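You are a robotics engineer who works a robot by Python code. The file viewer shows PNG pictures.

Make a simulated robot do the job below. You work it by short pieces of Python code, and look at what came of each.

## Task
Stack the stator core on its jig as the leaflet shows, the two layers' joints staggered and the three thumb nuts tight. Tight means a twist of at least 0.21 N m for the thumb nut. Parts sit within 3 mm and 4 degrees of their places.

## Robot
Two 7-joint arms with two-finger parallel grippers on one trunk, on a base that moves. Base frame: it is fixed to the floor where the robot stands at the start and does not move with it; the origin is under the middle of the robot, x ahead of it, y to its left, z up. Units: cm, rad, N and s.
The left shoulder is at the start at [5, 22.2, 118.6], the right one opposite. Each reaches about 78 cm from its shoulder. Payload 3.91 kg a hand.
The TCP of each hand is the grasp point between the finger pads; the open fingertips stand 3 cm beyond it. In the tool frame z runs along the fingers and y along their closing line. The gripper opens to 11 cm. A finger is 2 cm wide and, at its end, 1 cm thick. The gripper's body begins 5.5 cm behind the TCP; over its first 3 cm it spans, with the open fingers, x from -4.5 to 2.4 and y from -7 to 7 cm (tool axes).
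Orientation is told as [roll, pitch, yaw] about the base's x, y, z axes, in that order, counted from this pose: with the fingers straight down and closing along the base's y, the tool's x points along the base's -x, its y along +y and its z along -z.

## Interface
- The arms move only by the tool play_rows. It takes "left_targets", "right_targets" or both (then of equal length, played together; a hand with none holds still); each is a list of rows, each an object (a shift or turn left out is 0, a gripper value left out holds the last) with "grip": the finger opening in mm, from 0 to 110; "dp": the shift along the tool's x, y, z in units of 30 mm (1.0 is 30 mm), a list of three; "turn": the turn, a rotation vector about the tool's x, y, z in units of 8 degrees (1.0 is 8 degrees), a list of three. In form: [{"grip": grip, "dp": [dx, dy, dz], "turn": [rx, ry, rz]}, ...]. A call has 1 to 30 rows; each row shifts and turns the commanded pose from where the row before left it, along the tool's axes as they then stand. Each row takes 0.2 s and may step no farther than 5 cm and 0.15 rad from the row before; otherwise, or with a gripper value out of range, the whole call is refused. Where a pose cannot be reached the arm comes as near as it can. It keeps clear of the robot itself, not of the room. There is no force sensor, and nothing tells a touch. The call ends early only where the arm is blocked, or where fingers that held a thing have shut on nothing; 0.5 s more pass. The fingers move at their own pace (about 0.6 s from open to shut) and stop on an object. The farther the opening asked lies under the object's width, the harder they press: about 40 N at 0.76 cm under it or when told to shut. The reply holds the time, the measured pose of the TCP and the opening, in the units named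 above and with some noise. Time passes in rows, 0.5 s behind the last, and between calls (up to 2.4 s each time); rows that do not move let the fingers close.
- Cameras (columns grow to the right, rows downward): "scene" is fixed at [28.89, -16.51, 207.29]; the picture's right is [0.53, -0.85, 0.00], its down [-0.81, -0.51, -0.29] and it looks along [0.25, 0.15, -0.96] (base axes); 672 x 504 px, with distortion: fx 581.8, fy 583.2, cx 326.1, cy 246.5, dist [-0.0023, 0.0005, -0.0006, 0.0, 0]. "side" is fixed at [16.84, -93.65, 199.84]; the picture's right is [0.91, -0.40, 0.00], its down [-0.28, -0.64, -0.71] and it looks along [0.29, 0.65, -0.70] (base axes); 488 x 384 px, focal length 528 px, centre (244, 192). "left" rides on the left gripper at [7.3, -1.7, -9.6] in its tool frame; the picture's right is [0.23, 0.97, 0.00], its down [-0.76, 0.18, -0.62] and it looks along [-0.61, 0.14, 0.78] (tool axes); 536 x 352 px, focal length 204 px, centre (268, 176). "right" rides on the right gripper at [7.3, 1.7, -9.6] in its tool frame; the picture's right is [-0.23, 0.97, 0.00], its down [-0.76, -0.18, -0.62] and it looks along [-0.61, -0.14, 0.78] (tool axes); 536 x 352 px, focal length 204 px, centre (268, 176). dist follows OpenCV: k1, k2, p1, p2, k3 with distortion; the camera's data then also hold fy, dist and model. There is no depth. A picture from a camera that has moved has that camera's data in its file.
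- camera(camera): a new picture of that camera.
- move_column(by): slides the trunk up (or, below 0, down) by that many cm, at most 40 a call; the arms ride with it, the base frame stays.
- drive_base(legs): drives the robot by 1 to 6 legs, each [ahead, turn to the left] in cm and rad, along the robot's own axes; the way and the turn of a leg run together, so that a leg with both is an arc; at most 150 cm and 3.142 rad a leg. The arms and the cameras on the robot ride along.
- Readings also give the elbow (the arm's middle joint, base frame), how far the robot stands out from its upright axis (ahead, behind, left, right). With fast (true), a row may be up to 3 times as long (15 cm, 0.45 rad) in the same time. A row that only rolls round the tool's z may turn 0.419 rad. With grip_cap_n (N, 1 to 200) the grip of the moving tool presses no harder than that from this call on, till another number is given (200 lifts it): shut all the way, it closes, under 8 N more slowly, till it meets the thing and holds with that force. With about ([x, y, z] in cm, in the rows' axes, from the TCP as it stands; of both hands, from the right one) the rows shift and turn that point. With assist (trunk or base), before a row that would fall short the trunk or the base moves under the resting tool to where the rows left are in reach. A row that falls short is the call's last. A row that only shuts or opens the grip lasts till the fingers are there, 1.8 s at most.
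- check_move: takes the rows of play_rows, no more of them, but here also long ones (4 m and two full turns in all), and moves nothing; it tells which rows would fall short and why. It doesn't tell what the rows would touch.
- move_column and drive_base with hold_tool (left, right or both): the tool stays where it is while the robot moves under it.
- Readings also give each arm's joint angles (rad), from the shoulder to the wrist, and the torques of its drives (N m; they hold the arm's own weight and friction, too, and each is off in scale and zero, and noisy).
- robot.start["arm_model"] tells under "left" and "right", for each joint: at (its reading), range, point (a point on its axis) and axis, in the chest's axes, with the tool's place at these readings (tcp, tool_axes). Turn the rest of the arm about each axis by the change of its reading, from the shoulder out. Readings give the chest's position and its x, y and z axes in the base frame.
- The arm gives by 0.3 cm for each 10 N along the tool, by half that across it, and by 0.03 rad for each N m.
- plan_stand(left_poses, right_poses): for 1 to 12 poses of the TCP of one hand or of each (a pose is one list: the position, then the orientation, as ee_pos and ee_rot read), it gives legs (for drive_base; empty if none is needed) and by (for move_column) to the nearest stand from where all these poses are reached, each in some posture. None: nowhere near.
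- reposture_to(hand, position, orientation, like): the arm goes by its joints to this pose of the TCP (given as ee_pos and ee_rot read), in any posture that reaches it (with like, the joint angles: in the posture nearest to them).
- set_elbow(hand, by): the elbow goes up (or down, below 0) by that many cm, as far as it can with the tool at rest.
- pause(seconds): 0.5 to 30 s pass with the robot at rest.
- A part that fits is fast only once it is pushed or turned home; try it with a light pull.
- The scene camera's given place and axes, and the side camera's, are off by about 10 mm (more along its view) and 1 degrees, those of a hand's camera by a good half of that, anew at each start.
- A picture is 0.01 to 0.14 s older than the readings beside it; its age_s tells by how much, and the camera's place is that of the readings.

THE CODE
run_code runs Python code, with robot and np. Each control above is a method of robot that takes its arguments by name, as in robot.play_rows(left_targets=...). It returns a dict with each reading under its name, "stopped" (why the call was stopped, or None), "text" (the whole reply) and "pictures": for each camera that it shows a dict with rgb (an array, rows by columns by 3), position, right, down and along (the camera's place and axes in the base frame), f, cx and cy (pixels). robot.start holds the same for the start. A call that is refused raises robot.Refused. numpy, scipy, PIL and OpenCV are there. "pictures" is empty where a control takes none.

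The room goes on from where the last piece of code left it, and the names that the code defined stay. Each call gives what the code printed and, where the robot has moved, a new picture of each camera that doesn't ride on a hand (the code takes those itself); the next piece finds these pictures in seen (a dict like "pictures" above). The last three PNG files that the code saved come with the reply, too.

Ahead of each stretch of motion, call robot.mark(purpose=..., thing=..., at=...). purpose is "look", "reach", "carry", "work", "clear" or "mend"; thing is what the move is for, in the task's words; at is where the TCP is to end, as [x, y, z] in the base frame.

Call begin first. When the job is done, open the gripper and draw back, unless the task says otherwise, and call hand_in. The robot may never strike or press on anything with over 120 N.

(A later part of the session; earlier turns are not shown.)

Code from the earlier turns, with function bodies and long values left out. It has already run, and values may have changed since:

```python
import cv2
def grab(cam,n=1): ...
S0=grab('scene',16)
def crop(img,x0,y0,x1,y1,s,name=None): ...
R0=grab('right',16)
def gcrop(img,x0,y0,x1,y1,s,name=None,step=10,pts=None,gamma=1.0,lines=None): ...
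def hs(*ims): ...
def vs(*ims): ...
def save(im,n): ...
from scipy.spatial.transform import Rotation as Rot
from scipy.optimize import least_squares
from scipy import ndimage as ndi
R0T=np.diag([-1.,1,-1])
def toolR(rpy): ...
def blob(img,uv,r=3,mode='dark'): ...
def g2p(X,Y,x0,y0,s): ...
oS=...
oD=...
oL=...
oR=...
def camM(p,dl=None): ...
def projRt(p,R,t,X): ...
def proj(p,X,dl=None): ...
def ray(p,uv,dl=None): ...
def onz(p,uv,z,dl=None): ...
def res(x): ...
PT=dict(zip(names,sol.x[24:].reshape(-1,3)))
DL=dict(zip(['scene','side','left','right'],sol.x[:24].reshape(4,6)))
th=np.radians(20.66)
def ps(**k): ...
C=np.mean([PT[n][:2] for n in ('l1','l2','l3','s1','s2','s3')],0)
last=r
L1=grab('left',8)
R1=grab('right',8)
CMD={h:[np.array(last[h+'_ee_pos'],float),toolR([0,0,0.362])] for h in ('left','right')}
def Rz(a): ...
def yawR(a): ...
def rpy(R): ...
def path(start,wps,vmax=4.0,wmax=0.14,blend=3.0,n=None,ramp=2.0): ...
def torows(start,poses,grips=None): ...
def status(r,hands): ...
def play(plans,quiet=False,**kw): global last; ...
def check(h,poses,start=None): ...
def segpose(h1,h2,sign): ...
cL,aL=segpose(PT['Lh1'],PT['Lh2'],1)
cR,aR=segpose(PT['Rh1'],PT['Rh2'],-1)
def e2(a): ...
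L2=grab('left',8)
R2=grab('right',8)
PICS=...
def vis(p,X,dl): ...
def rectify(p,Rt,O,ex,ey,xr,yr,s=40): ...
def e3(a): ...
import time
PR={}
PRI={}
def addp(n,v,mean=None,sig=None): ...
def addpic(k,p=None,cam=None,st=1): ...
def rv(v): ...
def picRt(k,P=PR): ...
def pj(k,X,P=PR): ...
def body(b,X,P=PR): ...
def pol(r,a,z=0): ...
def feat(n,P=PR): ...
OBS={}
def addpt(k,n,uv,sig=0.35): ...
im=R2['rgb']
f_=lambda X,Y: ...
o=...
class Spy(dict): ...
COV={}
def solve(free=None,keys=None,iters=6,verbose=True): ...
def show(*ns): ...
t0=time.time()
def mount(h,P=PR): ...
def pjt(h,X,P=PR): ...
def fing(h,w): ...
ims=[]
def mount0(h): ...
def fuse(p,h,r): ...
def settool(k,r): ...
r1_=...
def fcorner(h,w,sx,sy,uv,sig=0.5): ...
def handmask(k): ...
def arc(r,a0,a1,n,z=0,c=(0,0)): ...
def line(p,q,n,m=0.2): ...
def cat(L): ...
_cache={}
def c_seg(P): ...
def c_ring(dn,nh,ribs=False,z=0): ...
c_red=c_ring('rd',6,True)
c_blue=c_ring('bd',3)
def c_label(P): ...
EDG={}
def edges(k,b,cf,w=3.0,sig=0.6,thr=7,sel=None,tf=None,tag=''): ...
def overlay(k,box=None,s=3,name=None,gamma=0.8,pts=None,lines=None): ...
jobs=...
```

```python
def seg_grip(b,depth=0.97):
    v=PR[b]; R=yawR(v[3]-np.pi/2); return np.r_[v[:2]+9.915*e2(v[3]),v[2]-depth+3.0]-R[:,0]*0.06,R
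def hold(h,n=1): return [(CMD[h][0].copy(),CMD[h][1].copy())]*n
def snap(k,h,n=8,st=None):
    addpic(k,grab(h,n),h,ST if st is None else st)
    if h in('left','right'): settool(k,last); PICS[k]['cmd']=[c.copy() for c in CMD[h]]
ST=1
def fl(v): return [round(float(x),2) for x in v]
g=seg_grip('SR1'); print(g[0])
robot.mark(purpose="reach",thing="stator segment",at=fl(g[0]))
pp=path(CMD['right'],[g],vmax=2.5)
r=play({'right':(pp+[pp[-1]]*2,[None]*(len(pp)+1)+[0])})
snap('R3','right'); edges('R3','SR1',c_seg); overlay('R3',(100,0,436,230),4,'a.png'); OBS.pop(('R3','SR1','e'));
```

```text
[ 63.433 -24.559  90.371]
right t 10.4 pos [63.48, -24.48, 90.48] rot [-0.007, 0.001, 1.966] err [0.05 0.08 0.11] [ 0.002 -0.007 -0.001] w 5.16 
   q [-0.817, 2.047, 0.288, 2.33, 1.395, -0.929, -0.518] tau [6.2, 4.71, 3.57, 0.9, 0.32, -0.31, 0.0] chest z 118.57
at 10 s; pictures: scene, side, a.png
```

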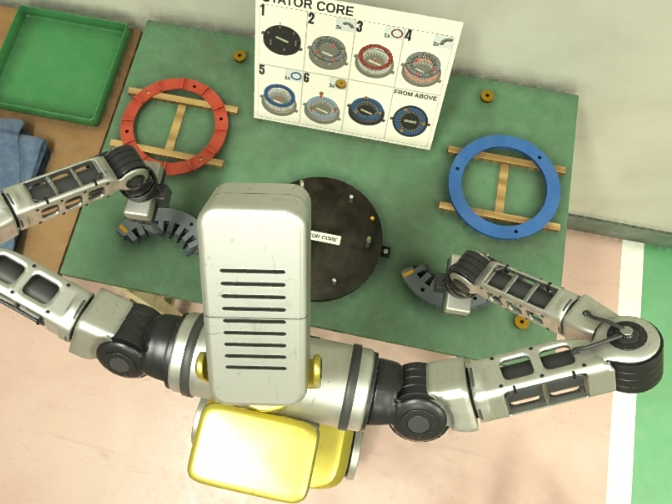

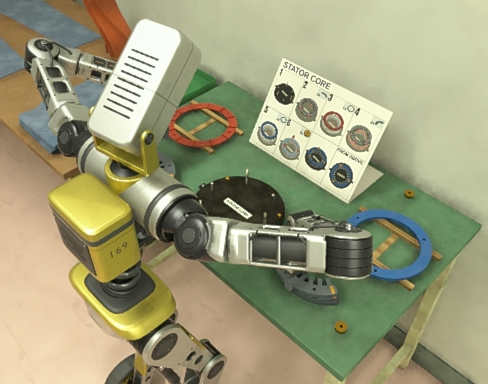

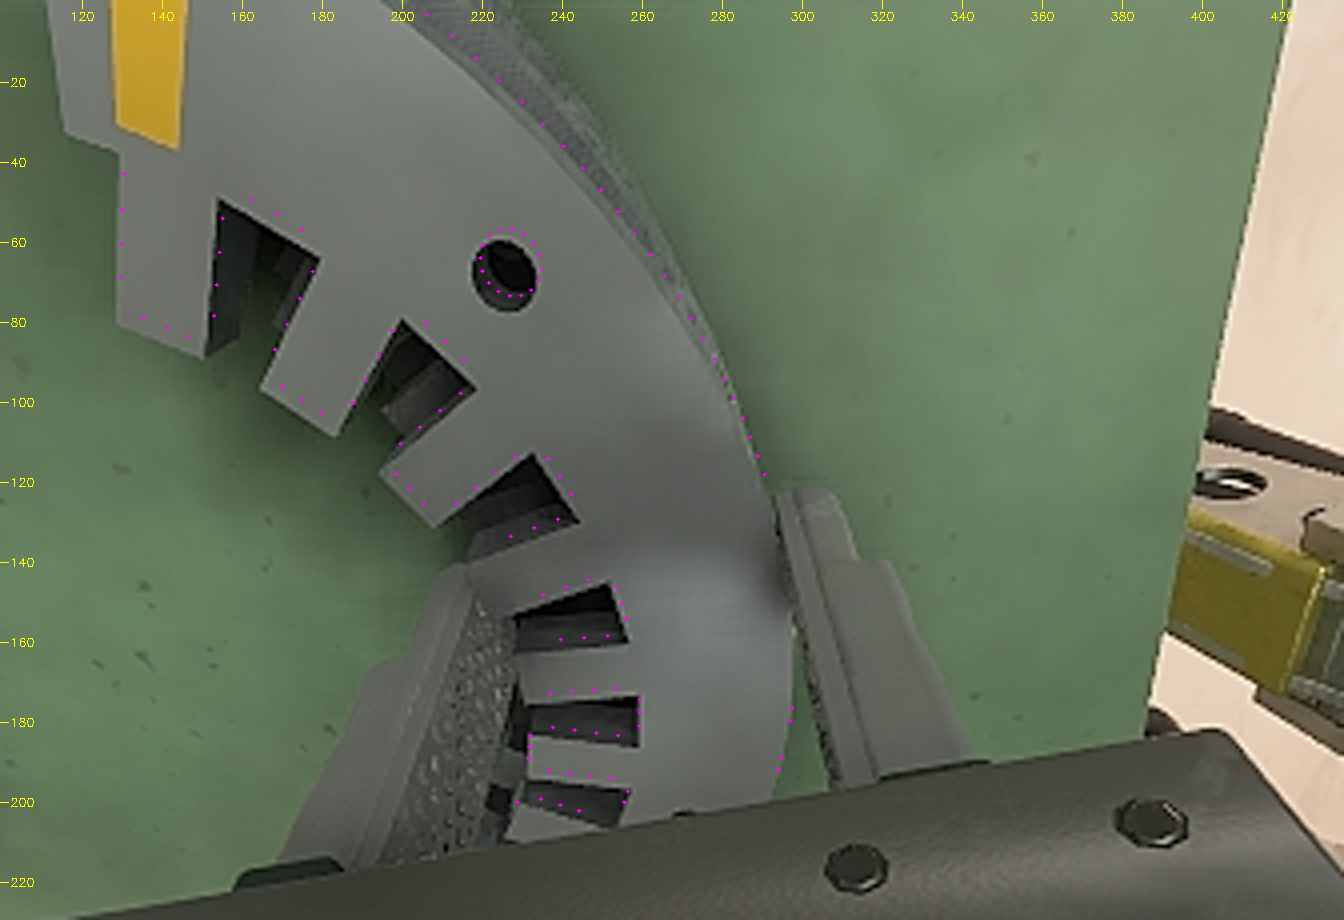

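```python
def T4(p,R): 
    T=np.eye(4); T[:3,:3]=R; T[:3,3]=p; return T
def bodyT(v):
    R=rv([0,0,v[3]])
    if len(v)>4: R=rv([v[4],v[5],0])@R
    return T4(v[:3],R)
# in-hand poses are kept in the 'upright' tool frame (tool axes times R0T)
def fit_hand(k,name,cf,init=None,ws=(5,3,1.5,1.2),sel=None,sig=0.6,zs=0.3,ts=0.03):
    h=PICS[k]['cam']
    if init is not None: addp(name,init,None,[1,1,zs,.2,ts,ts])
    tf=lambda X,P:pjt(h,body(name,X,P)@R0T,P)
    for w in ws:
        n=edges(k,name,cf,w=w,tf=tf,sel=sel,sig=sig); solve([name],iters=5,verbose=False)
    print(name,n,'rms px',(sig*np.sqrt(np.mean(OBS[(k,name,'e')](PR)**2))).round(2),np.array2string(PR[name],precision=4),COV[name])
def place_pose(name,ang,ztop):
    v=PR['jig']; T=bodyT([v[0],v[1],ztop,v[3]+np.radians(ang)])@np.linalg.inv(bodyT(PR[name])); return T[:3,3],T[:3,:3]@R0T
SEG0=[0,-9.915,-2.03,np.pi/2,0,0]
fit_hand('R3','hR3',c_seg,SEG0)
ZJ=PR['jig'][2]
hv=place_pose('hR3',-120,ZJ+6.0+0.7+1.2); hv=(hv[0],yawR(rpy(hv[1])[2])); print(hv[0],rpy(hv[1]))
p0,Rc=CMD['right']
pp=path(CMD['right'],[(np.r_[p0[:2],98.5],Rc),(hv[0]+[0,0,1.5],hv[1]),hv],vmax=3.5,blend=4)
print(len(pp),check('right',pp))
robot.mark(purpose="carry",thing="stator segment",at=fl(hv[0]-[0,0,6.7]))
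r=play({'right':(pp,None)})
snap('R4','right'); fit_hand('R4','hR4',c_seg,PR['hR3'])
JF=['s1','s2','s3','l1','l2','l3','pA','pB','pC','b1','b2','c1','c2','c3','c4']
def jpts(k):
    X=np.vstack([feat(n) for n in JF]); R,t=picRt(k); return pj(k,X[((X-t)@R)[:,2]>1])
overlay('R4',(0,0,536,240),2.8,'a.png',pts=jpts('R4'),gamma=0.7);
```

```text
hR3 118 rms px 0.29 [ 0.0616 -9.9281 -2.0652  1.5777  0.0088 -0.0022] [0.017 0.009 0.056 0.002 0.008 0.004]
[58.571 -3.937 96.694] [0.    0.    2.975]
12 right hand would fall short: row 10, 11 (row 10: joint 1, 2 at its end (1 is at the shoulder); short by 0.5 cm and 0.017 rad; another posture of the arm reaches the last pose; with assist the robot looks for a place from which the rows are in reach)
right t 12.9 pos [58.98, -6.18, 98.08] rot [0.004, -0.004, 2.872] err [ 0.41 -2.24  1.39] [-0.003  0.005 -0.103] w 5.16 
   q [-1.162, 2.56, 1.093, 2.236, 1.705, -1.178, -0.962] tau [12.69, -0.49, 7.19, -1.07, -0.12, 0.18, 0.14] chest z 118.56
hR4 112 rms px 0.54 [-0.0909 -9.8563 -1.79    1.5666 -0.0112  0.0065] [0.017 0.008 0.062 0.002 0.009 0.004]
at 13 s; pictures: scene, side, a.png
```

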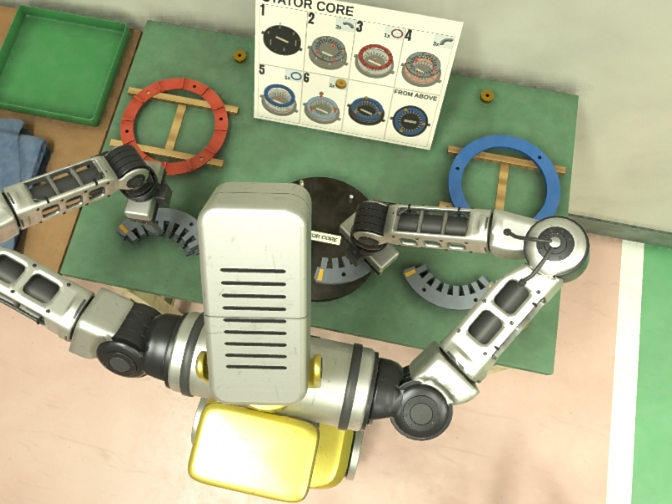

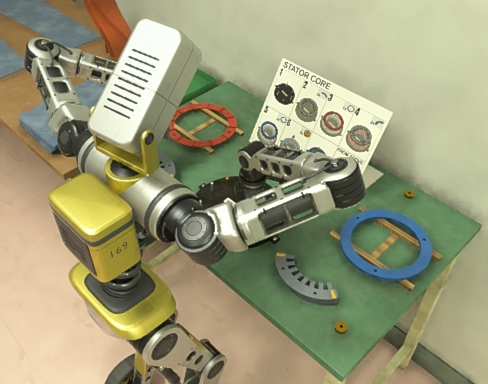

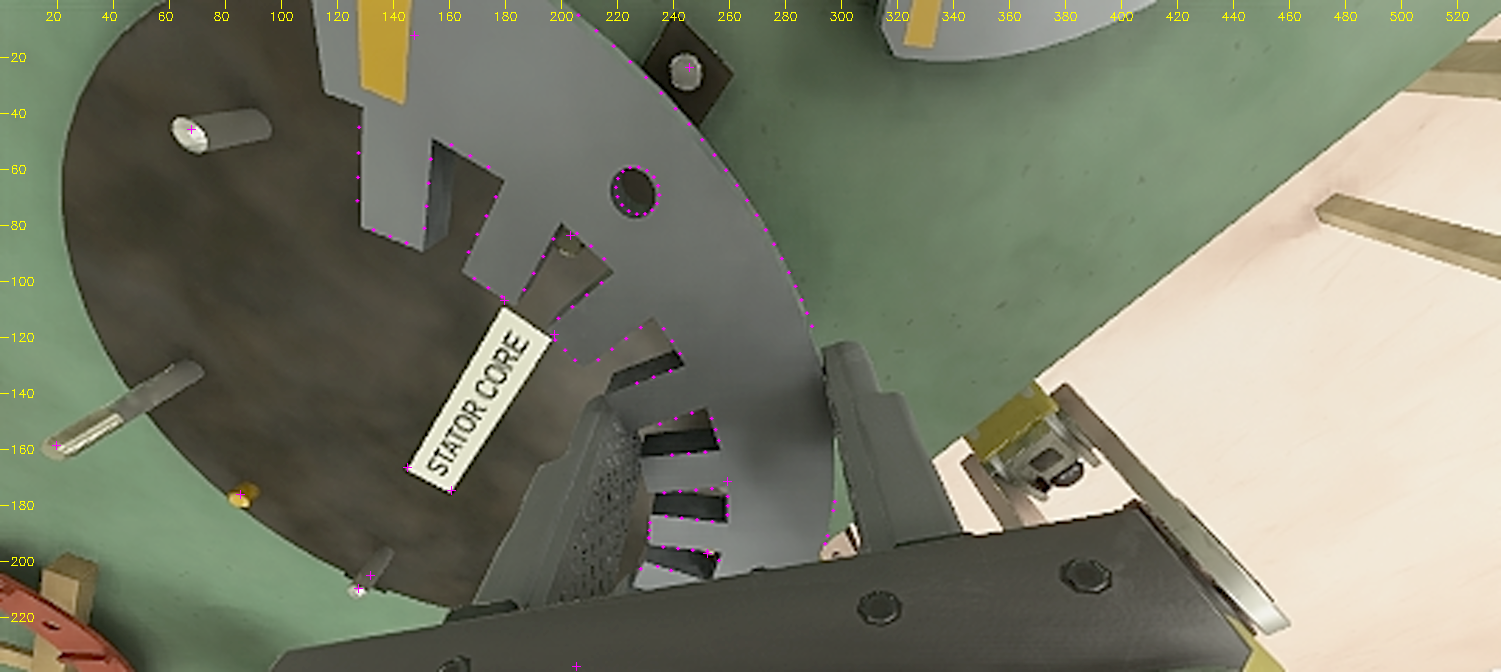

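```python
print(last['text'])
AM=robot.start['arm_model']
def fk(h,q,full=False):
    m=AM[h]; R=np.eye(3); t=np.zeros(3); pts=[]
    for i in range(7):
        a=np.array(m['axis'][i]); a=a/np.linalg.norm(a); p=np.array(m['point'][i]); pts.append(R@p+t)
        Q=rv(a*(q[i]-m['at'][i])); t=R@(p-Q@p)+t; R=R@Q
    out=(R@np.array(m['tcp'])+t,R@np.array(m['tool_axes']).T)
    return out+(np.array(pts),) if full else out
def chest(r=None):
    r=r or last; return np.array(r['chest position']),np.array(r['chest axes']).T
def fkw(h,q,ch=None):
    c,A=ch or chest(); p,R,pts=fk(h,q,True); return c+A@p,A@R,c+pts@A.T
for h in('left','right'):
    p,R,pts=fkw(h,last[h+'_joint angles']); print(p,rpy(R),pts[3],pts[5],np.linalg.norm(pts[3]-pts[1]),np.linalg.norm(pts[5]-pts[3]))
def ik(h,p,R,q0,ez=None,ch=None,wq=0.02):
    lo,hi=np.array(AM[h]['range']).T; q0=np.clip(q0,lo+.011,hi-.011)
    def f(q):
        p_,R_,pts=fkw(h,q,ch); out=[p_-p,20*Rot.from_matrix(R_@R.T).as_rotvec(),wq*(q-q0)]
        if ez is not None: out.append([0.05*(pts[3][2]-ez)])
        return np.concatenate(out)
    s_=least_squares(f,q0,bounds=(lo+.01,hi-.01)); return s_.x,np.linalg.norm(s_.fun[:6])
JA=PR['jig'][3]; JC=PR['jig'][:2].copy()
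def tb(u,v,z): return np.r_[JC+u*e2(JA)+v*e2(JA+np.pi/2),z]
def uv_(p): d=np.array(p[:2])-JC; return np.array([d@e2(JA),d@e2(JA+np.pi/2),p[2]])
for ez in (106,112,118,124):
  for h,a in (('right',-120),('right',120),('right',180),('left',0),('left',-60),('left',60)):
    for z in (98,90):
        p=np.r_[JC+9.9*e2(JA+np.radians(a)),z]; R=yawR(JA+np.radians(a-90))
        q,e=ik(h,p,R,[1.2,0.7,-1.2,1.9,1.6,-1.5,0],ez); print(ez,h,a,z,q.round(2),round(e,2),uv_(fkw(h,q)[2][3]).round(0))
```

```text
t: 12.9
left_ee_pos: [45.2, 35.25, 97.06]
left_ee_rot: [-0.003, 0.0, -1.144]
left_grip_width: 7.38
left_joint angles: [-0.593, 1.909, 0.361, 2.182, 1.663, -1.206, -0.756]
left_joint torques: [7.05, 6.33, 5.26, -0.77, 0.15, -0.15, -0.02]
left_elbow: [19.77, 43.58, 126.32]
right_ee_pos: [58.98, -6.18, 98.08]
right_ee_rot: [0.004, -0.004, 2.872]
right_grip_width: 5.16
right_joint angles: [-1.162, 2.56, 1.093, 2.236, 1.705, -1.178, -0.962]
right_joint torques: [12.69, -0.49, 7.19, -1.07, -0.12, 0.18, 0.14]
right_elbow: [66.03, -31.96, 128.02]
right hand out of reach, approached as far as the arm can: row 10 (row 10: joint 1, 2 at its end (1 is at the shoulder); short by 0.6 cm and 0.017 rad)
right joints allow a turn about the tool's z of: [3.84, -1.92]
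trunk travel left (down, up): [-42.8, 5.5]
robot x, y, heading: [25.74, -7.58, 0.362]
stands out: [39.2, 29.3, 57.3, 43.9]
chest position: [25.56, -7.63, 118.56]
chest axes: [[0.9348, 0.3553, -0.0002], [-0.3553, 0.9348, 0.0001], [0.0002, 0.0, 1.0]]
[45.012 35.212 97.059] [-0.004  0.001 -1.144] [ 19.406  43.592 126.26 ] [ 45.09   35.225 116.059] 29.834305387037443 28.874555346683294
[58.885 -6.191 98.148] [ 0.003 -0.002  2.87 ] [ 65.926 -31.971 127.976] [ 58.934  -6.133 117.148] 29.832572290432864 28.874009165937387
106 right -120 98 [ 1.06  0.49 -1.1   2.18  1.29 -1.98 -1.1 ] 0.0 [ -8. -35. 106.]
106 right -120 90 [ 1.06  0.57 -1.39  2.12  1.15 -1.7  -1.13] 0.0 [ -9. -37. 106.]
106 right 120 98 [ 1.11 -0.09 -1.21  1.71  1.13 -1.99  1.1 ] 0.0 [ -5. -18. 106.]
106 right 120 90 [ 1.13 -0.01 -1.47  1.66  1.14 -1.7   1.1 ] 0.0 [ -5. -20. 106.]
106 right 180 98 [ 1.11  0.19 -1.26  2.14  1.28 -1.98  0.24] 0.0 [ -5. -26. 106.]
106 right 180 90 [ 1.13  0.26 -1.54  2.08  1.15 -1.7   0.21] 0.0 [ -6. -28. 106.]
106 left 0 98 [ 1.1   0.07 -0.94  1.4   0.95 -2.   -0.53] 0.0 [ -5.  22. 106.]
106 left 0 90 [ 1.11  0.15 -1.22  1.34  1.06 -1.71 -0.49] 0.0 [ -5.  24. 106.]
106 left -60 98 [ 1.1  -0.14 -1.02  1.36  0.92 -2.   -1.39] 0.0 [ -6.  16. 106.]
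106 left -60 90 [ 1.12 -0.06 -1.3   1.31  1.05 -1.71 -1.35] 0.0 [ -5.  18. 106.]
106 left 60 98 [ 1.07  0.42 -1.    1.81  1.17 -1.99  0.64] 0.0 [ -7.  32. 106.]
106 left 60 90 [ 1.07  0.49 -1.26  1.75  1.15 -1.7   0.64] 0.0 [ -8.  34. 106.]
112 right -120 98 [ 1.3   0.57 -1.35  2.18  1.42 -1.76 -1.05] 0.0 [ -7. -37. 112.]
112 right -120 90 [ 1.32  0.58 -1.66  2.12  1.27 -1.49 -1.05] 0.0 [ -7. -37. 112.]
112 right 120 98 [ 1.34 -0.03 -1.42  1.71  1.36 -1.76  1.18] 0.0 [ -3. -20. 112.]
112 right 120 90 [ 1.36 -0.02 -1.69  1.66  1.35 -1.48  1.18] 0.0 [ -3. -20. 112.]
112 right 180 98 [ 1.34  0.24 -1.44  2.14  1.42 -1.76  0.3 ] 0.0 [ -4. -28. 112.]
112 right 180 90 [ 1.36  0.25 -1.74  2.08  1.28 -1.49  0.29] 0.0 [ -4. -28. 112.]
112 left 0 98 [ 1.33  0.18 -1.28  1.4   1.29 -1.76 -0.41] 0.0 [ -3.  25. 112.]
112 left 0 90 [ 1.35  0.19 -1.57  1.34  1.37 -1.48 -0.41] 0.0 [ -3.  26. 112.]
112 left -60 98 [ 1.33 -0.04 -1.32  1.36  1.28 -1.77 -1.27] 0.0 [ -3.  19. 112.]
112 left -60 90 [ 1.35 -0.03 -1.61  1.31  1.37 -1.48 -1.27] 0.0 [ -3.  19. 112.]
112 left 60 98 [ 1.3   0.51 -1.3   1.81  1.37 -1.76  0.72] 0.0 [ -6.  35. 112.]
112 left 60 90 [ 1.32  0.52 -1.58  1.75  1.34 -1.48  0.72] 0.0 [ -6.  35. 112.]
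118 right -120 98 [ 1.55  0.59 -1.61  2.18  1.53 -1.54 -1.02] 0.0 [ -6. -37. 118.]
118 right -120 90 [ 1.58  0.53 -1.93  2.12  1.38 -1.27 -1.  ] 0.0 [ -6. -36. 118.]
118 right 120 98 [ 1.55 -0.01 -1.61  1.71  1.55 -1.54  1.2 ] 0.0 [ -2. -20. 118.]
118 right 120 90 [ 1.57 -0.06 -1.89  1.66  1.54 -1.26  1.21] 0.0 [ -3. -19. 118.]
118 right 180 98 [ 1.55  0.25 -1.61  2.14  1.53 -1.54  0.32] 0.0 [ -3. -28. 118.]
118 right 180 90 [ 1.58  0.19 -1.92  2.08  1.4  -1.27  0.34] 0.0 [ -3. -26. 118.]
118 left 0 98 [ 1.55  0.21 -1.6   1.4   1.56 -1.54 -0.38] 0.0 [ -3.  26. 118.]
118 left 0 90 [ 1.57  0.15 -1.9   1.34  1.65 -1.25 -0.39] 0.0 [ -2.  25. 118.]
118 left -60 98 [ 1.55 -0.02 -1.6   1.36  1.56 -1.54 -1.24] 0.0 [ -2.  19. 118.]
118 left -60 90 [ 1.57 -0.07 -1.91  1.31  1.67 -1.25 -1.25] 0.0 [ -3.  18. 118.]
118 left 60 98 [ 1.55  0.54 -1.6   1.81  1.55 -1.54  0.74] 0.0 [ -6.  35. 118.]
118 left 60 90 [ 1.57  0.49 -1.89  1.75  1.51 -1.26  0.75] 0.0 [ -5.  34. 118.]
124 right -120 98 [ 1.8   0.55 -1.86  2.18  1.64 -1.32 -1.03] 0.0 [ -6. -37. 124.]
124 right -120 90 [ 1.81  0.42 -2.18  2.12  1.49 -1.03 -0.96] 0.0 [ -5. -33. 124.]
124 right 120 98 [ 1.77 -0.04 -1.8   1.71  1.74 -1.31  1.19] 0.0 [ -3. -19. 124.]
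124 right 120 90 [ 1.79 -0.16 -2.09  1.66  1.77 -1.01  1.18] 0.0 [ -4. -16. 124.]
124 right 180 98 [ 1.77  0.22 -1.79  2.14  1.65 -1.32  0.31] 0.0 [ -3. -27. 124.]
124 right 180 90 [ 1.79  0.09 -2.1   2.08  1.52 -1.03  0.37] 0.0 [ -3. -24. 124.]
124 left 0 98 [ 1.78  0.16 -1.92  1.4   1.83 -1.31 -0.41] 0.0 [ -3.  25. 124.]
124 left 0 90 [ 1.8   0.03 -2.25  1.34  2.01 -1.   -0.47] 0.0 [ -3.  21. 124.]
124 left -60 98 [ 1.78 -0.06 -1.88  1.36  1.85 -1.31 -1.27] 0.0 [ -3.  18. 124.]
124 left -60 90 [ 1.8  -0.2  -2.22  1.31  2.04 -0.99 -1.33] 0.0 [ -4.  15. 124.]
124 left 60 98 [ 1.8   0.5  -1.9   1.81  1.72 -1.32  0.73] 0.0 [ -6.  35. 124.]
124 left 60 90 [ 1.81  0.38 -2.19  1.75  1.71 -1.01  0.74] 0.0 [ -4.  31. 124.]
at 13 s; pictures: none, as the robot has not moved
```

```python
CMD['right']=[np.array(last['right_ee_pos']),toolR(last['right_ee_rot'])]
def simj(h,q0,q1):
    for s_ in np.linspace(0,1,9):
        p,R,pts=fkw(h,np.array(q0)*(1-s_)+np.array(q1)*s_); print(uv_(p).round(1),'tilt',np.degrees(np.arccos(min(1,-R[2,2]))).round(0),'yaw',np.degrees(rpy(R)[2]-JA).round(0),'elbow',uv_(pts[3]).round(0))
for zs,ze,ez in ((104,103,118),(104,103,122)):
    A_=(tb(-9,-19,zs),yawR(JA+np.radians(125)))
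    q0,e=ik('right',*A_,last['right_joint angles'])
    q1,e1=ik('right',np.r_[hv[0][:2],ze],hv[1],[1.4,.6,-1.4,2.1,1.5,-1.6,-1],ez); print(q0,q1,e,e1); simj('right',q0,q1)
print(check('right',path(CMD['right'],[A_])))
print('left')
gL=seg_grip('SL1')
for ez in (112,116):
    q1,e1=ik('left',np.r_[gL[0][:2],97],gL[1],[1,1.2,-1,2.1,1.5,-1.6,-1],ez); print(q1,e1); simj('left',last['left_joint angles'],q1)
```

```text
[-0.932  2.168  1.089  2.442  1.846 -1.354 -0.829] [ 1.537  0.578 -1.408  2.176  1.63  -1.706 -1.012] 1.2792873209919984e-05 3.3307649753499695e-06
[ -9. -19. 104.] tilt 0.0 yaw 125.0 elbow [-17. -46. 129.]
[ -7.3 -25.6 105.1] tilt 3.0 yaw 111.0 elbow [-24. -49. 128.]
[ -7.1 -29.5 104.9] tilt 5.0 yaw 100.0 elbow [-28. -52. 124.]
[ -7.  -29.9 103.5] tilt 12.0 yaw 96.0 elbow [-30. -52. 119.]
[ -6.2 -27.  102. ] tilt 20.0 yaw 99.0 elbow [-28. -52. 113.]
[ -5.2 -21.8 101.6] tilt 25.0 yaw 109.0 elbow [-24. -50. 109.]
[ -4.7 -15.8 102.1] tilt 24.0 yaw 123.0 elbow [-17. -46. 109.]
[ -5.  -11.  102.7] tilt 16.0 yaw 137.0 elbow [-11. -42. 112.]
[ -5.   -8.6 103. ] tilt 0.0 yaw 150.0 elbow [ -6. -37. 118.]
[-0.932  2.168  1.089  2.442  1.846 -1.354 -0.829] [ 1.705  0.589 -1.579  2.176  1.7   -1.562 -1.026] 1.2792873209919984e-05 4.885417677608435e-06
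[ -9. -19. 104.] tilt 0.0 yaw 125.0 elbow [-17. -46. 129.]
[ -7.3 -25.4 105.1] tilt 3.0 yaw 110.0 elbow [-24. -49. 128.]
[ -7. -29. 105.] tilt 7.0 yaw 100.0 elbow [-29. -52. 125.]
[ -6.7 -29.  103.8] tilt 15.0 yaw 97.0 elbow [-30. -52. 119.]
[ -5.7 -25.5 102.6] tilt 24.0 yaw 101.0 elbow [-28. -52. 114.]
[ -4.8 -19.9 102.5] tilt 29.0 yaw 112.0 elbow [-23. -50. 110.]
[ -4.7 -13.9 103.1] tilt 27.0 yaw 126.0 elbow [-16. -46. 111.]
[ -5.3  -9.7 103.3] tilt 17.0 yaw 140.0 elbow [-10. -42. 115.]
[ -5.   -8.6 103. ] tilt 0.0 yaw 150.0 elbow [ -7. -37. 122.]
every row is in reach
left
[ 0.565  1.305 -0.549  2.166  1.402 -1.721 -0.781] 5.609222159006221e-05
[-3.7 32.8 97.1] tilt 0.0 yaw -86.0 elbow [-25.  50. 126.]
[-4.2 34.9 97.5] tilt 1.0 yaw -83.0 elbow [-27.  51. 125.]
[-4.8 36.4 97.6] tilt 1.0 yaw -81.0 elbow [-28.  51. 124.]
[-5.2 37.1 97.5] tilt 1.0 yaw -79.0 elbow [-30.  51. 122.]
[-5.4 37.2 97.2] tilt 0.0 yaw -79.0 elbow [-30.  52. 119.]
[-5.3 36.7 96.9] tilt 0.0 yaw -79.0 elbow [-30.  52. 117.]
[-4.9 35.7 96.7] tilt 1.0 yaw -81.0 elbow [-29.  51. 115.]
[-4.2 34.5 96.7] tilt 1.0 yaw -83.0 elbow [-28.  51. 113.]
[-3.3 32.9 97. ] tilt 0.0 yaw -86.0 elbow [-26.  50. 112.]
[ 1.051  1.403 -1.105  2.166  1.475 -1.578 -0.761] 1.1008985361639622e-05
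[-3.7 32.8 97.1] tilt 0.0 yaw -86.0 elbow [-25.  50. 126.]
[-4.4 35.3 97.6] tilt 1.0 yaw -82.0 elbow [-27.  50. 126.]
[-5.1 36.9 97.7] tilt 1.0 yaw -79.0 elbow [-29.  51. 124.]
[-5.5 37.6 97.4] tilt 1.0 yaw -77.0 elbow [-30.  51. 123.]
[-5.7 37.4 97. ] tilt 1.0 yaw -77.0 elbow [-31.  52. 121.]
[-5.5 36.7 96.6] tilt 2.0 yaw -77.0 elbow [-30.  52. 119.]
[-5.  35.5 96.4] tilt 2.0 yaw -79.0 elbow [-29.  52. 117.]
[-4.2 34.2 96.5] tilt 2.0 yaw -82.0 elbow [-28.  51. 116.]
[-3.3 32.9 97. ] tilt 0.0 yaw -86.0 elbow [-26.  51. 116.]
at 13 s; pictures: scene, side
```

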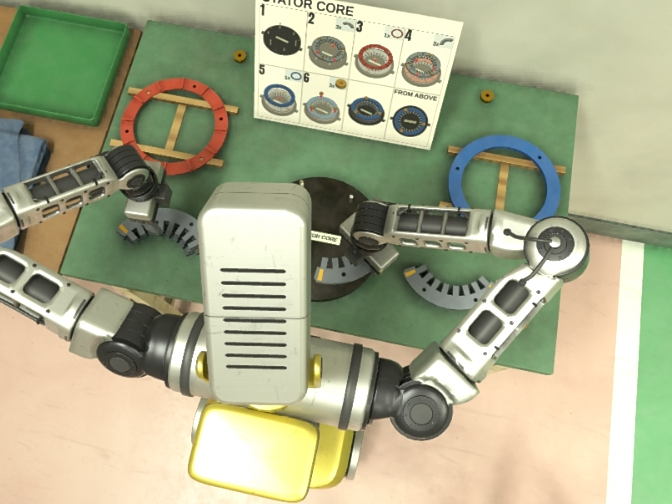

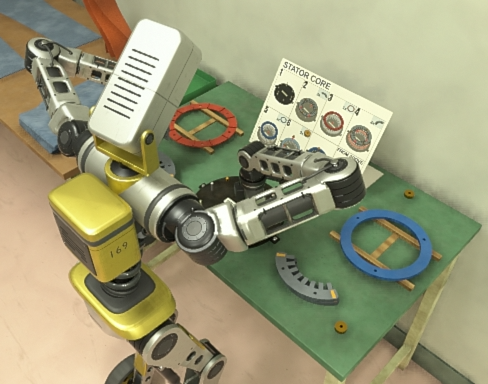

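```python
def safe(plans,**kw):
    for h,(poses,_) in plans.items():
        t=check(h,poses)
        if not t.startswith('every row'): raise RuntimeError(t)
    return play(plans,**kw)
def reposture(h,pose,like):
    global last
    last=robot.reposture_to(hand=h,position=[float(v) for v in pose[0]],orientation=[float(v) for v in rpy(pose[1])],like=[float(v) for v in like])
    CMD[h]=[np.array(pose[0],float),pose[1].copy()]; status(last,[h]); return last
B_=(tb(-7,-16,103),yawR(JA+np.radians(135)))
q1,e1=ik('right',*B_,[1.4,.6,-1.4,2.1,1.5,-1.6,-1],118); print(q1,e1); simj('right',q0,q1)
robot.mark(purpose="mend",thing="stator segment",at=fl(B_[0]))
safe({'right':(path(CMD['right'],[A_]),None)})
reposture('right',B_,q1)
robot.mark(purpose="carry",thing="stator segment",at=fl(hv[0]-[0,0,6.7]))
safe({'right':(path(CMD['right'],[(hv[0]+[0,0,1.5],hv[1]),hv],vmax=3),None)})
snap('R5','right'); fit_hand('R5','hR5',c_seg,PR['hR3'],ws=(2,1.5,1.2)); fit_hand('R4','hR4',c_seg,PR['hR3'],ws=(2,1.5,1.2))
overlay('R5',(0,0,400,240),3.6,'a.png',pts=jpts('R5'),gamma=0.7);
```

```text
[ 1.525  0.878 -1.377  2.352  1.662 -1.704 -0.88 ] 8.847991192309746e-06
[ -9. -19. 104.] tilt 0.0 yaw 125.0 elbow [-17. -46. 129.]
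[ -7.9 -25.1 105. ] tilt 4.0 yaw 112.0 elbow [-23. -49. 129.]
[ -8.2 -29.  105.1] tilt 3.0 yaw 102.0 elbow [-28. -51. 127.]
[ -8.6 -30.1 104.2] tilt 6.0 yaw 97.0 elbow [-30. -52. 122.]
[ -8.5 -28.5 103. ] tilt 12.0 yaw 98.0 elbow [-30. -52. 118.]
[ -8.  -25.1 102.3] tilt 16.0 yaw 104.0 elbow [-27. -51. 114.]
[ -7.5 -21.  102.2] tilt 17.0 yaw 114.0 elbow [-22. -50. 112.]
[ -7.3 -17.6 102.6] tilt 11.0 yaw 125.0 elbow [-16. -47. 114.]
[ -7. -16. 103.] tilt 0.0 yaw 135.0 elbow [-12. -44. 118.]
right t 14.3 pos [58.61, -15.05, 103.95] rot [-0.007, -0.001, 2.544] err [ 0.1   0.03 -0.05] [ 0.006 -0.003 -0.001] w 5.16 
   q [-0.789, 2.218, 0.934, 2.449, 1.881, -1.251, -0.853] tau [9.14, 3.46, 6.24, -3.11, -0.04, 0.22, 0.02] chest z 118.57
Traceback (most recent call last):
  File "code18", line 15, in <module>
    reposture('right',B_,q1)
    ~~~~~~~~~^^^^^^^^^^^^^^^
  File "code18", line 9, in reposture
    last=robot.reposture_to(hand=h,position=[float(v) for v in pose[0]],orientation=[float(v) for v in rpy(pose[1])],like=[float(v) for v in like])
Refused: it found no way there; nothing moved
at 14 s; pictures: scene, side
```

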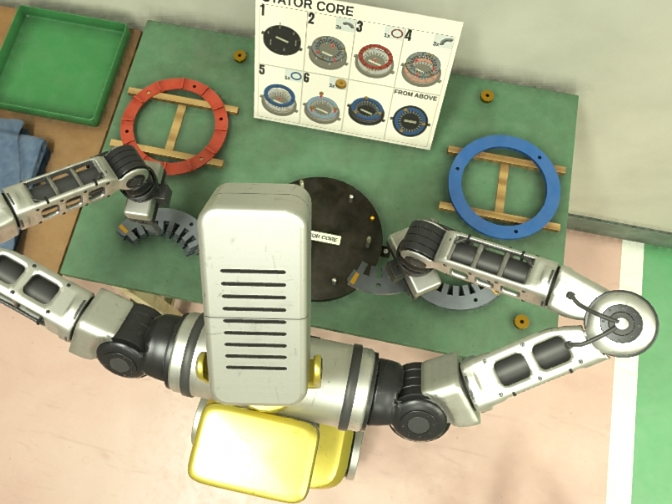

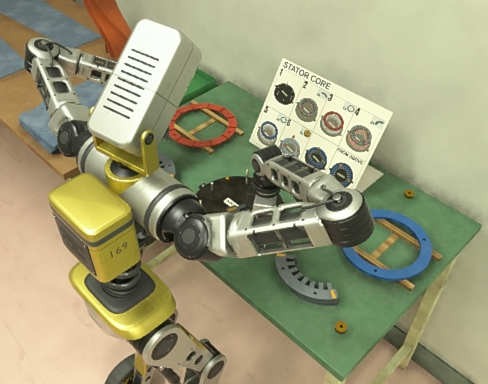

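```python
def simmin(h,q0,q1):
    zs=[];tl=[]
    for s_ in np.linspace(0,1,15):
        p,R,pts=fkw(h,np.array(q0)*(1-s_)+np.array(q1)*s_)
        zs.append(min((p+R@np.array(x))[2] for x in ([10,-4,3.3],[-10,-4,3.3],[0,2.6,3.3]))); tl.append(np.degrees(np.arccos(min(1,-R[2,2]))))
    return min(zs),max(tl)
done=False
for (u,v,z,yw) in ((-5,-8.6,104,150),(-7,-16,103,135),(-8,-22,102,125),(-9,-28,101,115),(-10,-33,101,110)):
    for ez in (116,112.5):
        B_=(tb(u,v,z),yawR(JA+np.radians(yw)))
        q1,e1=ik('right',*B_,[1.2,.8,-1.2,2.2,1.5,-1.6,-1],ez); zm,tm=simmin('right',last['right_joint angles'],q1)
        print((u,v,z,yw),ez,q1,round(e1,3),round(zm,1),round(tm))
        if zm<94.5 or e1>0.05: continue
        try:
            robot.mark(purpose="mend",thing="stator segment",at=fl(B_[0]))
            reposture('right',B_,q1); done=True; break
        except robot.Refused as e: print('   ',e)
    if done: break
```

```text
(-5, -8.6, 104, 150) 116 [ 1.452  0.554 -1.283  2.172  1.614 -1.813 -1.01 ] 0.0 95.5 24
    it found no way there; nothing moved
(-5, -8.6, 104, 150) 112.5 [ 1.313  0.509 -1.14   2.172  1.55  -1.945 -1.008] 0.0 94.8 22
    it found no way there; nothing moved
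(-7, -16, 103, 135) 116 [ 1.419  0.861 -1.264  2.353  1.635 -1.776 -0.873] 0.0 96.5 16
    it found no way there; nothing moved
(-7, -16, 103, 135) 112.5 [ 1.246  0.811 -1.078  2.353  1.588 -1.905 -0.867] 0.0 96.2 14
    it found no way there; nothing moved
(-8, -22, 102, 125) 116 [ 1.346  1.128 -1.216  2.426  1.621 -1.742 -0.897] 0.0 97.2 9
    it found no way there; nothing moved
(-8, -22, 102, 125) 112.5 [ 1.104  1.069 -0.949  2.426  1.579 -1.869 -0.893] 0.0 97.3 7
    it found no way there; nothing moved
(-9, -28, 101, 115) 116 [ 1.058  1.382 -0.961  2.443  1.59  -1.708 -0.974] 0.0 97.7 7
right t 18.2 pos [61.73, -23.53, 101.04] rot [0.003, -0.004, 2.37] err [ 0.01 -0.04  0.04] [ 0.001  0.005 -0.001] w 5.16 
   q [1.007, 1.374, -0.908, 2.443, 1.588, -1.721, -0.97] tau [7.2, 4.01, 7.28, -0.31, -0.08, 0.03, 0.12] chest z 118.59
at 18 s; pictures: scene, side
```

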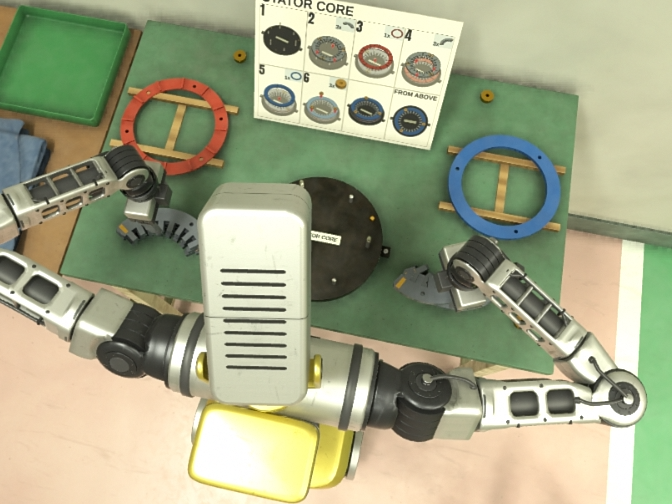

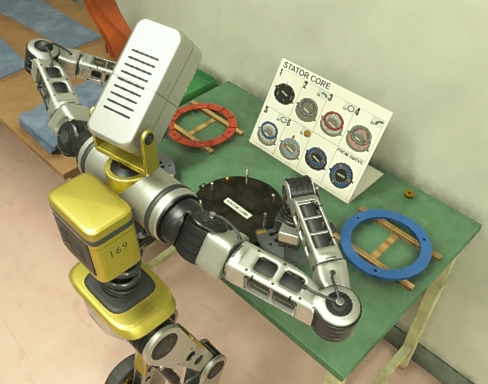

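```python
print(check('right',path(CMD['right'],[(hv[0]+[0,0,1.5],hv[1]),(hv[0]-[0,0,6.7],hv[1])],vmax=3.5)))
robot.mark(purpose="carry",thing="stator segment",at=fl(hv[0]-[0,0,6.7]))
safe({'right':(path(CMD['right'],[(hv[0]+[0,0,1.0],hv[1]),hv],vmax=3.5),None)})
snap('R5','right'); fit_hand('R5','hR5',c_seg,PR['hR3'],ws=(2,1.5,1.2)); fit_hand('R4','hR4',c_seg,PR['hR3'],ws=(2,1.5,1.2))
overlay('R5',(0,0,400,240),3.6,'a.png',pts=jpts('R5'),gamma=0.7);
```

```text
every row is in reach
right t 20.3 pos [58.84, -3.76, 96.8] rot [0.0, 0.002, 2.976] err [0.27 0.18 0.11] [-0.    -0.002  0.001] w 5.16 
   q [1.271, 0.569, -1.372, 2.176, 1.379, -1.74, -1.045] tau [12.82, 0.16, 7.87, 1.5, 0.01, -0.07, 0.05] chest z 118.61
hR5 113 rms px 0.33 [ 0.0418 -9.9287 -2.0552  1.5765  0.0067 -0.0024] [0.016 0.009 0.057 0.002 0.008 0.004]
hR4 111 rms px 0.46 [ 0.0277 -9.9054 -2.0037  1.5763  0.0055 -0.0009] [0.017 0.009 0.057 0.002 0.008 0.004]
at 20 s; pictures: scene, side, a.png
```

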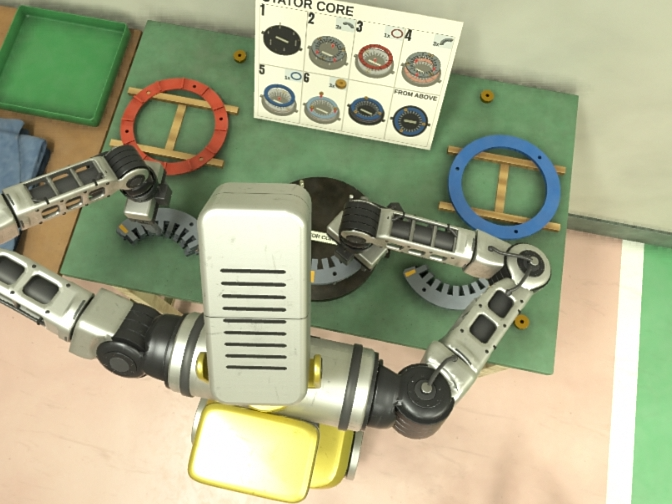

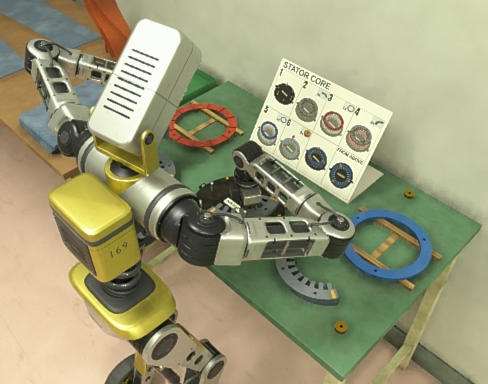

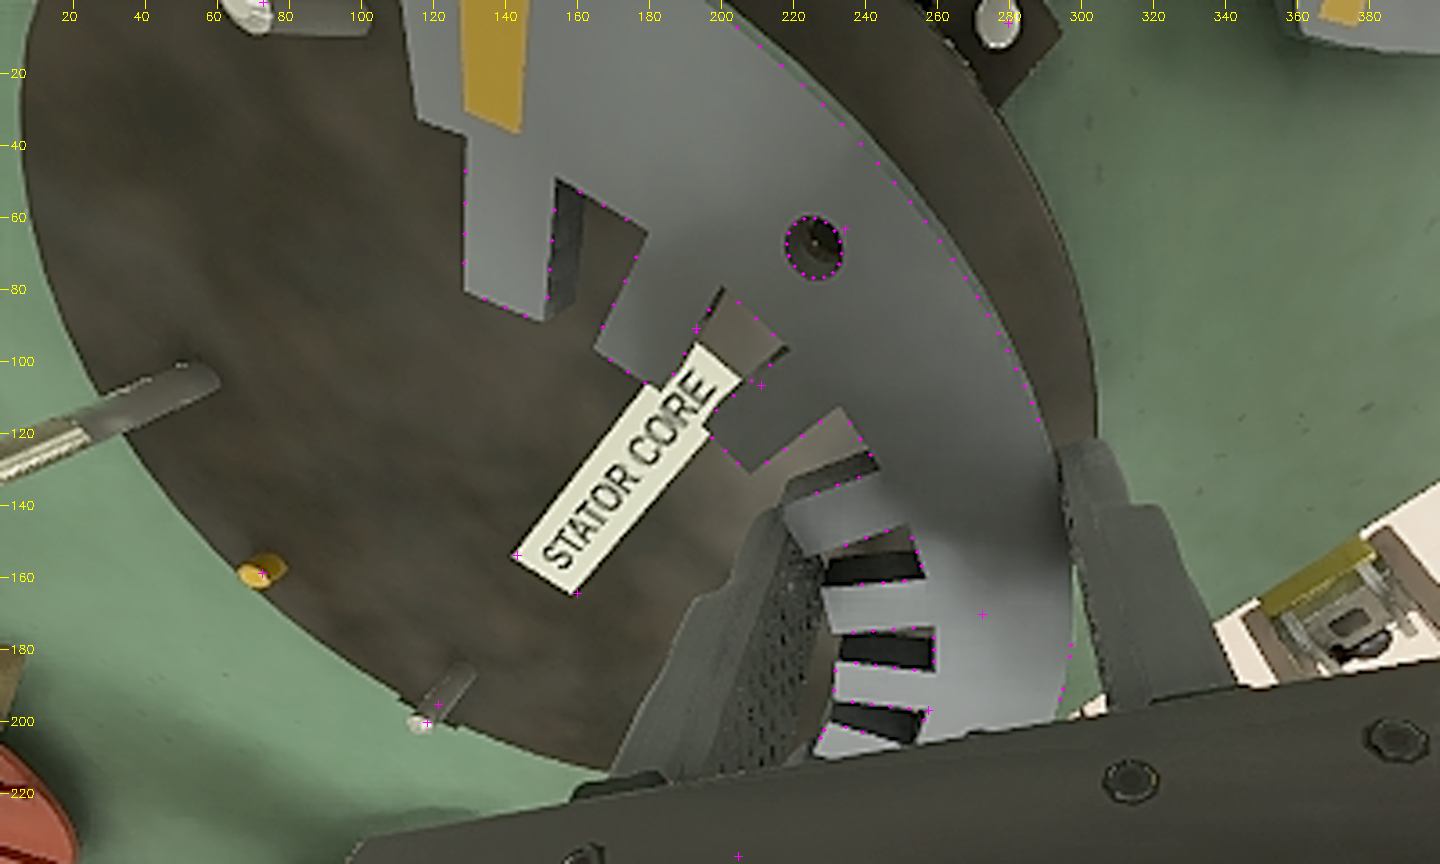

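```python
TH=1.2
def seg_polys(z):
    ri,ry,ro,hw,_=PR['sd']; out=[]
    for a in np.arange(-60,60,5): out.append(np.vstack([pol(ry-.05,[a,a+5],z),pol(ro,[a+5,a],z)]))
    for a in np.arange(-52.5,53,15):
        e=pol(1,a)[0]; t=pol(1,a+90)[0]; out.append(np.array([e*ri-t*hw,e*ri+t*hw,e*ry+t*hw,e*ry-t*hw])+[0,0,z])
    return out
def ring_polys(z): return [np.vstack([pol(9.5,[a,a+5],z),pol(12.5,[a+5,a],z)]) for a in np.arange(0,360,5)]
def solid_mask(k,Rt,tf3,solids,dil=5):
    p=PICS[k]; m=np.zeros(p['rgb'].shape[:2],np.uint8); R,t=Rt
    for S in solids:
        X=tf3(S)
        if (((X-t)@R)[:,2]>1).all(): cv2.fillConvexPoly(m,cv2.convexHull(projRt(p,R,t,X).round().astype(np.int32)),1)
    return cv2.dilate(m,np.ones((dil,dil),np.uint8))
def solids(f,z0,z1): return [np.vstack([a,b]) for a,b in zip(f(z0),f(z1))]
def held_mask(k,name,sol): return solid_mask(k,mount(PICS[k]['cam']),lambda X:body(name,X)@R0T,sol)
def world_mask(k,b,sol,dil=5): return solid_mask(k,picRt(k),lambda X:body(b,X),sol,dil)
def seg_normals():
    N=[pol(1,np.linspace(-51,51,70))]
    for a in np.arange(-52.5,53,15):
        e=pol(1,a)[0]; t=pol(1,a+90)[0]; N+=[np.tile(-e,(3,1)),np.tile(-t,(4,1)),np.tile(t,(4,1))]
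    for a in np.arange(-45,46,15): N.append(-pol(1,[a-2,a,a+2]))
    for a in(-30,30): N.append(-pol(1,np.linspace(0,337.5,16)))
    return np.vstack(N)
SN=seg_normals()
addp('th',[1.2],None,0.1)
def c_segb(P): return arc(P['sd'][2],-51,51,70,-P['th'][0])
def seg_edges(k,name,held,w,sig=0.6,thr=4):
    h=PICS[k]['cam']
    if held: tf=lambda X,P:pjt(h,body(name,X,P)@R0T,P); cam=R0T@mount(h)[1]
    else: tf=lambda X,P:pj(k,body(name,X,P),P); cam=picRt(k)[1]
    cam=(np.linalg.inv(bodyT(PR[name]))@np.r_[cam,1])[:3]
    X,T=c_seg(PR); vis_=((cam-X)*SN).sum(1)>0
    uv=tf(X,PR); t=tf(X+.01*T,PR)-uv; t/=np.linalg.norm(t,axis=1)[:,None]; d=tf(X-[0,0,TH],PR)-uv; wd=np.abs(d[:,0]*t[:,1]-d[:,1]*t[:,0])
    n=edges(k,name,c_seg,w=w,tf=tf,sig=sig,thr=thr,sel=lambda X,uv:(~vis_)|(wd>max(3.5,1.5*w)))
    n+=edges(k,name,c_segb,w=w,tf=tf,sig=sig,thr=8,tag='b',sel=lambda X,uv:vis_[:70]&held)
    return n
def fit_seg(k,name,held=True,init=None,ws=(3,2,1.2,1.0),pri=(1,1,.3,.2,.02,.02),mask=None):
    if init is not None: addp(name,init,None,pri[:len(init)])
    PICS[k].pop('xmask',None)
    if mask is not None: PICS[k]['xmask']=mask
    for w in ws: n=seg_edges(k,name,held,w); solve([name],iters=5,verbose=False)
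    print(name,n,'rms px',(0.6*np.sqrt(np.mean(OBS[(k,name,'e')](PR)**2))).round(2),np.array2string(PR[name],precision=4),COV[name])
    if held: PICS[k]['xmask']=held_mask(k,name,solids(seg_polys,0,-TH))
addp('pd',[0.4,0.4,0.45,2.7,0.7],None,[.1,.1,.1,.3,.3])  # pin r, peg r, bolt r, pin rim z, -
def jig_edges(k,w,mask=None,zmin=0.4,sig=0.7):
    p=PICS[k]; base=mask if mask is not None else np.zeros(p['rgb'].shape[:2],np.uint8)
    cam=(np.linalg.inv(bodyT(PR['jig']))@np.r_[picRt(k)[1],1])[:3]
    R,t=picRt(k); front=lambda X,uv:((body('jig',X)-t)@R)[:,2]>2
    circ=np.arange(0,360,45)
    pins=[np.vstack([pol(.42,circ,0),pol(.42,circ,6 if i%2==0 else 2.9)])+pol(11,30+60*i) for i in range(6)]+[np.vstack([pol(.42,circ,0),pol(.42,circ,.75)])+pol(12.6,60+120*i) for i in range(3)]
    p['xmask']=base|world_mask(k,'jig',pins)
    a=np.arange(0,360,3.); a=a[((cam-pol(PR['jd'][8],a))*pol(1,a)).sum(1)<0]; a=a[np.abs((a%180)-90)>9]
    n=[edges(k,'jig',lambda P:(pol(P['jd'][8],a),pol(1,a+90)),w=w,sig=sig,tag='p',sel=front),edges(k,'jig',c_label,w=w,sig=sig,sel=front,thr=20)]
    p['xmask']=base
    A=[];D=[];Z=[]
    for i in range(6):
        c=pol(11,30+60*i)[0]; d=(cam-c)[:2]; L=np.linalg.norm(d)
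        if L<2: continue
        b=np.degrees(np.arctan2(d[1],d[0])); o=np.degrees(np.arccos(0.4/L))
        for z in np.arange(zmin,5.5 if i%2==0 else 2.5,0.3):
            for s_ in(-1,1): A.append(30+60*i); D.append(b+s_*o); Z.append(z)
    A,D,Z=map(np.array,(A,D,Z))
    n.append(edges(k,'jig',lambda P:(pol(P['Rp'][0],A,Z)+pol(P['pd'][0],D),np.tile([0,0,1.],(len(A),1))),w=min(w,2),sig=sig,tag='s',sel=front))
    if zmin<1:
        A2=np.repeat([60,180,300],10); D2=np.tile(np.arange(0,360,36.),3)
        n.append(edges(k,'jig',lambda P:(pol(P['jd'][2],A2,P['jd'][3])+pol(P['pd'][1],D2),pol(1,D2+90)),w=min(w,2),sig=sig,tag='g',sel=front))
    A3=np.repeat([90,270],12); D3=np.tile(np.arange(0,360,30.),2)
    p['xmask']=base|world_mask(k,'jig',[pol(14,np.arange(a_,a_+31,5)) for a_ in range(0,360,10)]+[np.vstack([pol(13.6,[a_,a_+20]),[0,0,0]]) for a_ in range(0,360,20)],3)
    n.append(edges(k,'jig',lambda P:(pol(P['jd'][4],A3,P['jd'][5])+pol(P['pd'][2],D3),pol(1,D3+90)),w=min(w,2),sig=1.5*sig,tag='o',sel=front))
    p['xmask']=base
    return n
for k in ('R3','R4','R5'):
    OBS.pop((k,'h'+k,'e'),None)
    if k!='R5': PR.pop('h'+k); PRI.pop('h'+k)
fit_seg('R5','hR5',ws=(1.5,1.2,1.0))
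M5=PICS['R5']['xmask'].copy()
# plate radius from the scene picture
print([np.linalg.norm(onz(S0,g2p(*q,240,170,8),ZJ,PR['cam_scene'])[:2]-JC) for q in ((620,55),(110,545),(1143,555))])
PR['jd'][8]=14.0
for k in PICS:
    if 'n_'+k in PRI: PRI['n_'+k]=(np.zeros(6),np.array([.15]*3+[.003]*3))
for w in (4,2.5,1.5):
    for k in('R4','R5'): print(jig_edges(k,w,M5)); solve(['n_'+k],verbose=False)
for w in (1.5,1.2):
    for k in('R4','R5'): jig_edges(k,w,M5)
    for k in('L0','L1','R0','R1'): jig_edges(k,w,sig=1.0)
    solve(iters=4); fit_seg('R5','hR5',ws=(1.0,))
show('jig','jd','pd','Rp','sd','th','cam_right','cam_left','n_R4','n_R5','n_R2','n_R1','hR5','fg')
for k in OBS:
    if k[0] in('R4','R5'): r0=OBS[k](PR); print(k,len(r0),np.sqrt(np.mean(r0**2)).round(2))
overlay('R5',(0,0,340,230),4.4,'a.png',gamma=0.7);overlay('R4',(0,0,340,230),4.4,'b.png',gamma=0.7);
```

```text
hR5 110 rms px 0.31 [ 0.0353 -9.9283 -2.0052  1.5759  0.0005 -0.0042] [0.015 0.008 0.053 0.002 0.007 0.003]
[np.float64(14.114956839397903), np.float64(14.058143349826727), np.float64(14.218362024637022)]
[32, 34, 60, 10, 12]
[34, 27, 57, 10, 8]
[32, 36, 64, 10, 12]
[34, 30, 56, 10, 8]
[32, 36, 63, 10, 12]
[34, 30, 56, 10, 8]
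cost 215.9 n 3420 it 3
hR5 110 rms px 0.24 [ 0.0332 -9.9283 -2.0163  1.5749  0.0019 -0.0035] [0.015 0.008 0.052 0.002 0.006 0.003]
cost 198.8 n 3406 it 3
hR5 110 rms px 0.24 [ 0.0357 -9.9284 -2.0201  1.5749  0.0022 -0.003 ] [0.015 0.008 0.052 0.002 0.006 0.003]
jig [60.1888  5.9417 86.6878  0.3645] +- [0.068 0.069 0.136 0.002]
jd [ 2.9019  6.0189 12.6006  0.8723 15.2167 -0.9445  5.0382  1.0251 14.1487  0.0964] +- [0.043 0.062 0.03  0.032 0.037 0.065 0.023 0.009 0.036 0.032]
pd [0.3984 0.3976 0.4778 2.7    0.7   ] +- [0.005 0.016 0.017 0.3   0.3  ]
Rp [10.9993] +- [0.024]
sd [ 7.3895  9.5586 12.5019  0.5967  0.4161] +- [0.017 0.022 0.028 0.004 0.005]
th [1.1823] +- [0.081]
cam_right [ 0.5625  0.3057 -0.5186  0.0008 -0.0003  0.0049] +- [0.043 0.078 0.098 0.002 0.002 0.002]
cam_left [ 0.0062  0.5322 -0.012  -0.0037  0.004  -0.0085] +- [0.043 0.081 0.101 0.002 0.002 0.002]
n_R4 [ 0.0731 -0.0315 -0.0425 -0.0022 -0.0015 -0.0005] +- [0.092 0.078 0.085 0.002 0.002 0.002]
n_R5 [-0.0602 -0.1252 -0.1163  0.0002  0.0001 -0.002 ] +- [0.092 0.077 0.083 0.002 0.002 0.002]
n_R2 [ 0.004   0.0366  0.0204 -0.0003 -0.0001 -0.001 ] +- [0.084 0.09  0.074 0.002 0.002 0.002]
n_R1 [-0.0213  0.0676  0.0353  0.0004 -0.0013  0.0018] +- [0.109 0.098 0.082 0.002 0.002 0.002]
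hR5 [ 0.0357 -9.9284 -2.0201  1.5749  0.0022 -0.003 ] +- [0.015 0.008 0.052 0.002 0.006 0.003]
fg [ 0.1161  0.9663 -0.0049] +- [0.079 0.018 0.041]
('R5', 'hR5', 'e') 85 0.39
('R5', 'hR5', 'eb') 25 0.13
('R4', 'jig', 'ep') 31 0.15
('R4', 'jig', 'e') 36 0.13
('R4', 'jig', 'es') 64 0.42
('R4', 'jig', 'eg') 10 0.29
('R4', 'jig', 'eo') 12 0.2
('R5', 'jig', 'ep') 34 0.26
('R5', 'jig', 'e') 30 0.27
('R5', 'jig', 'es') 56 0.45
('R5', 'jig', 'eg') 10 0.23
('R5', 'jig', 'eo') 8 0.23
at 20 s; pictures: a.png, b.png
```

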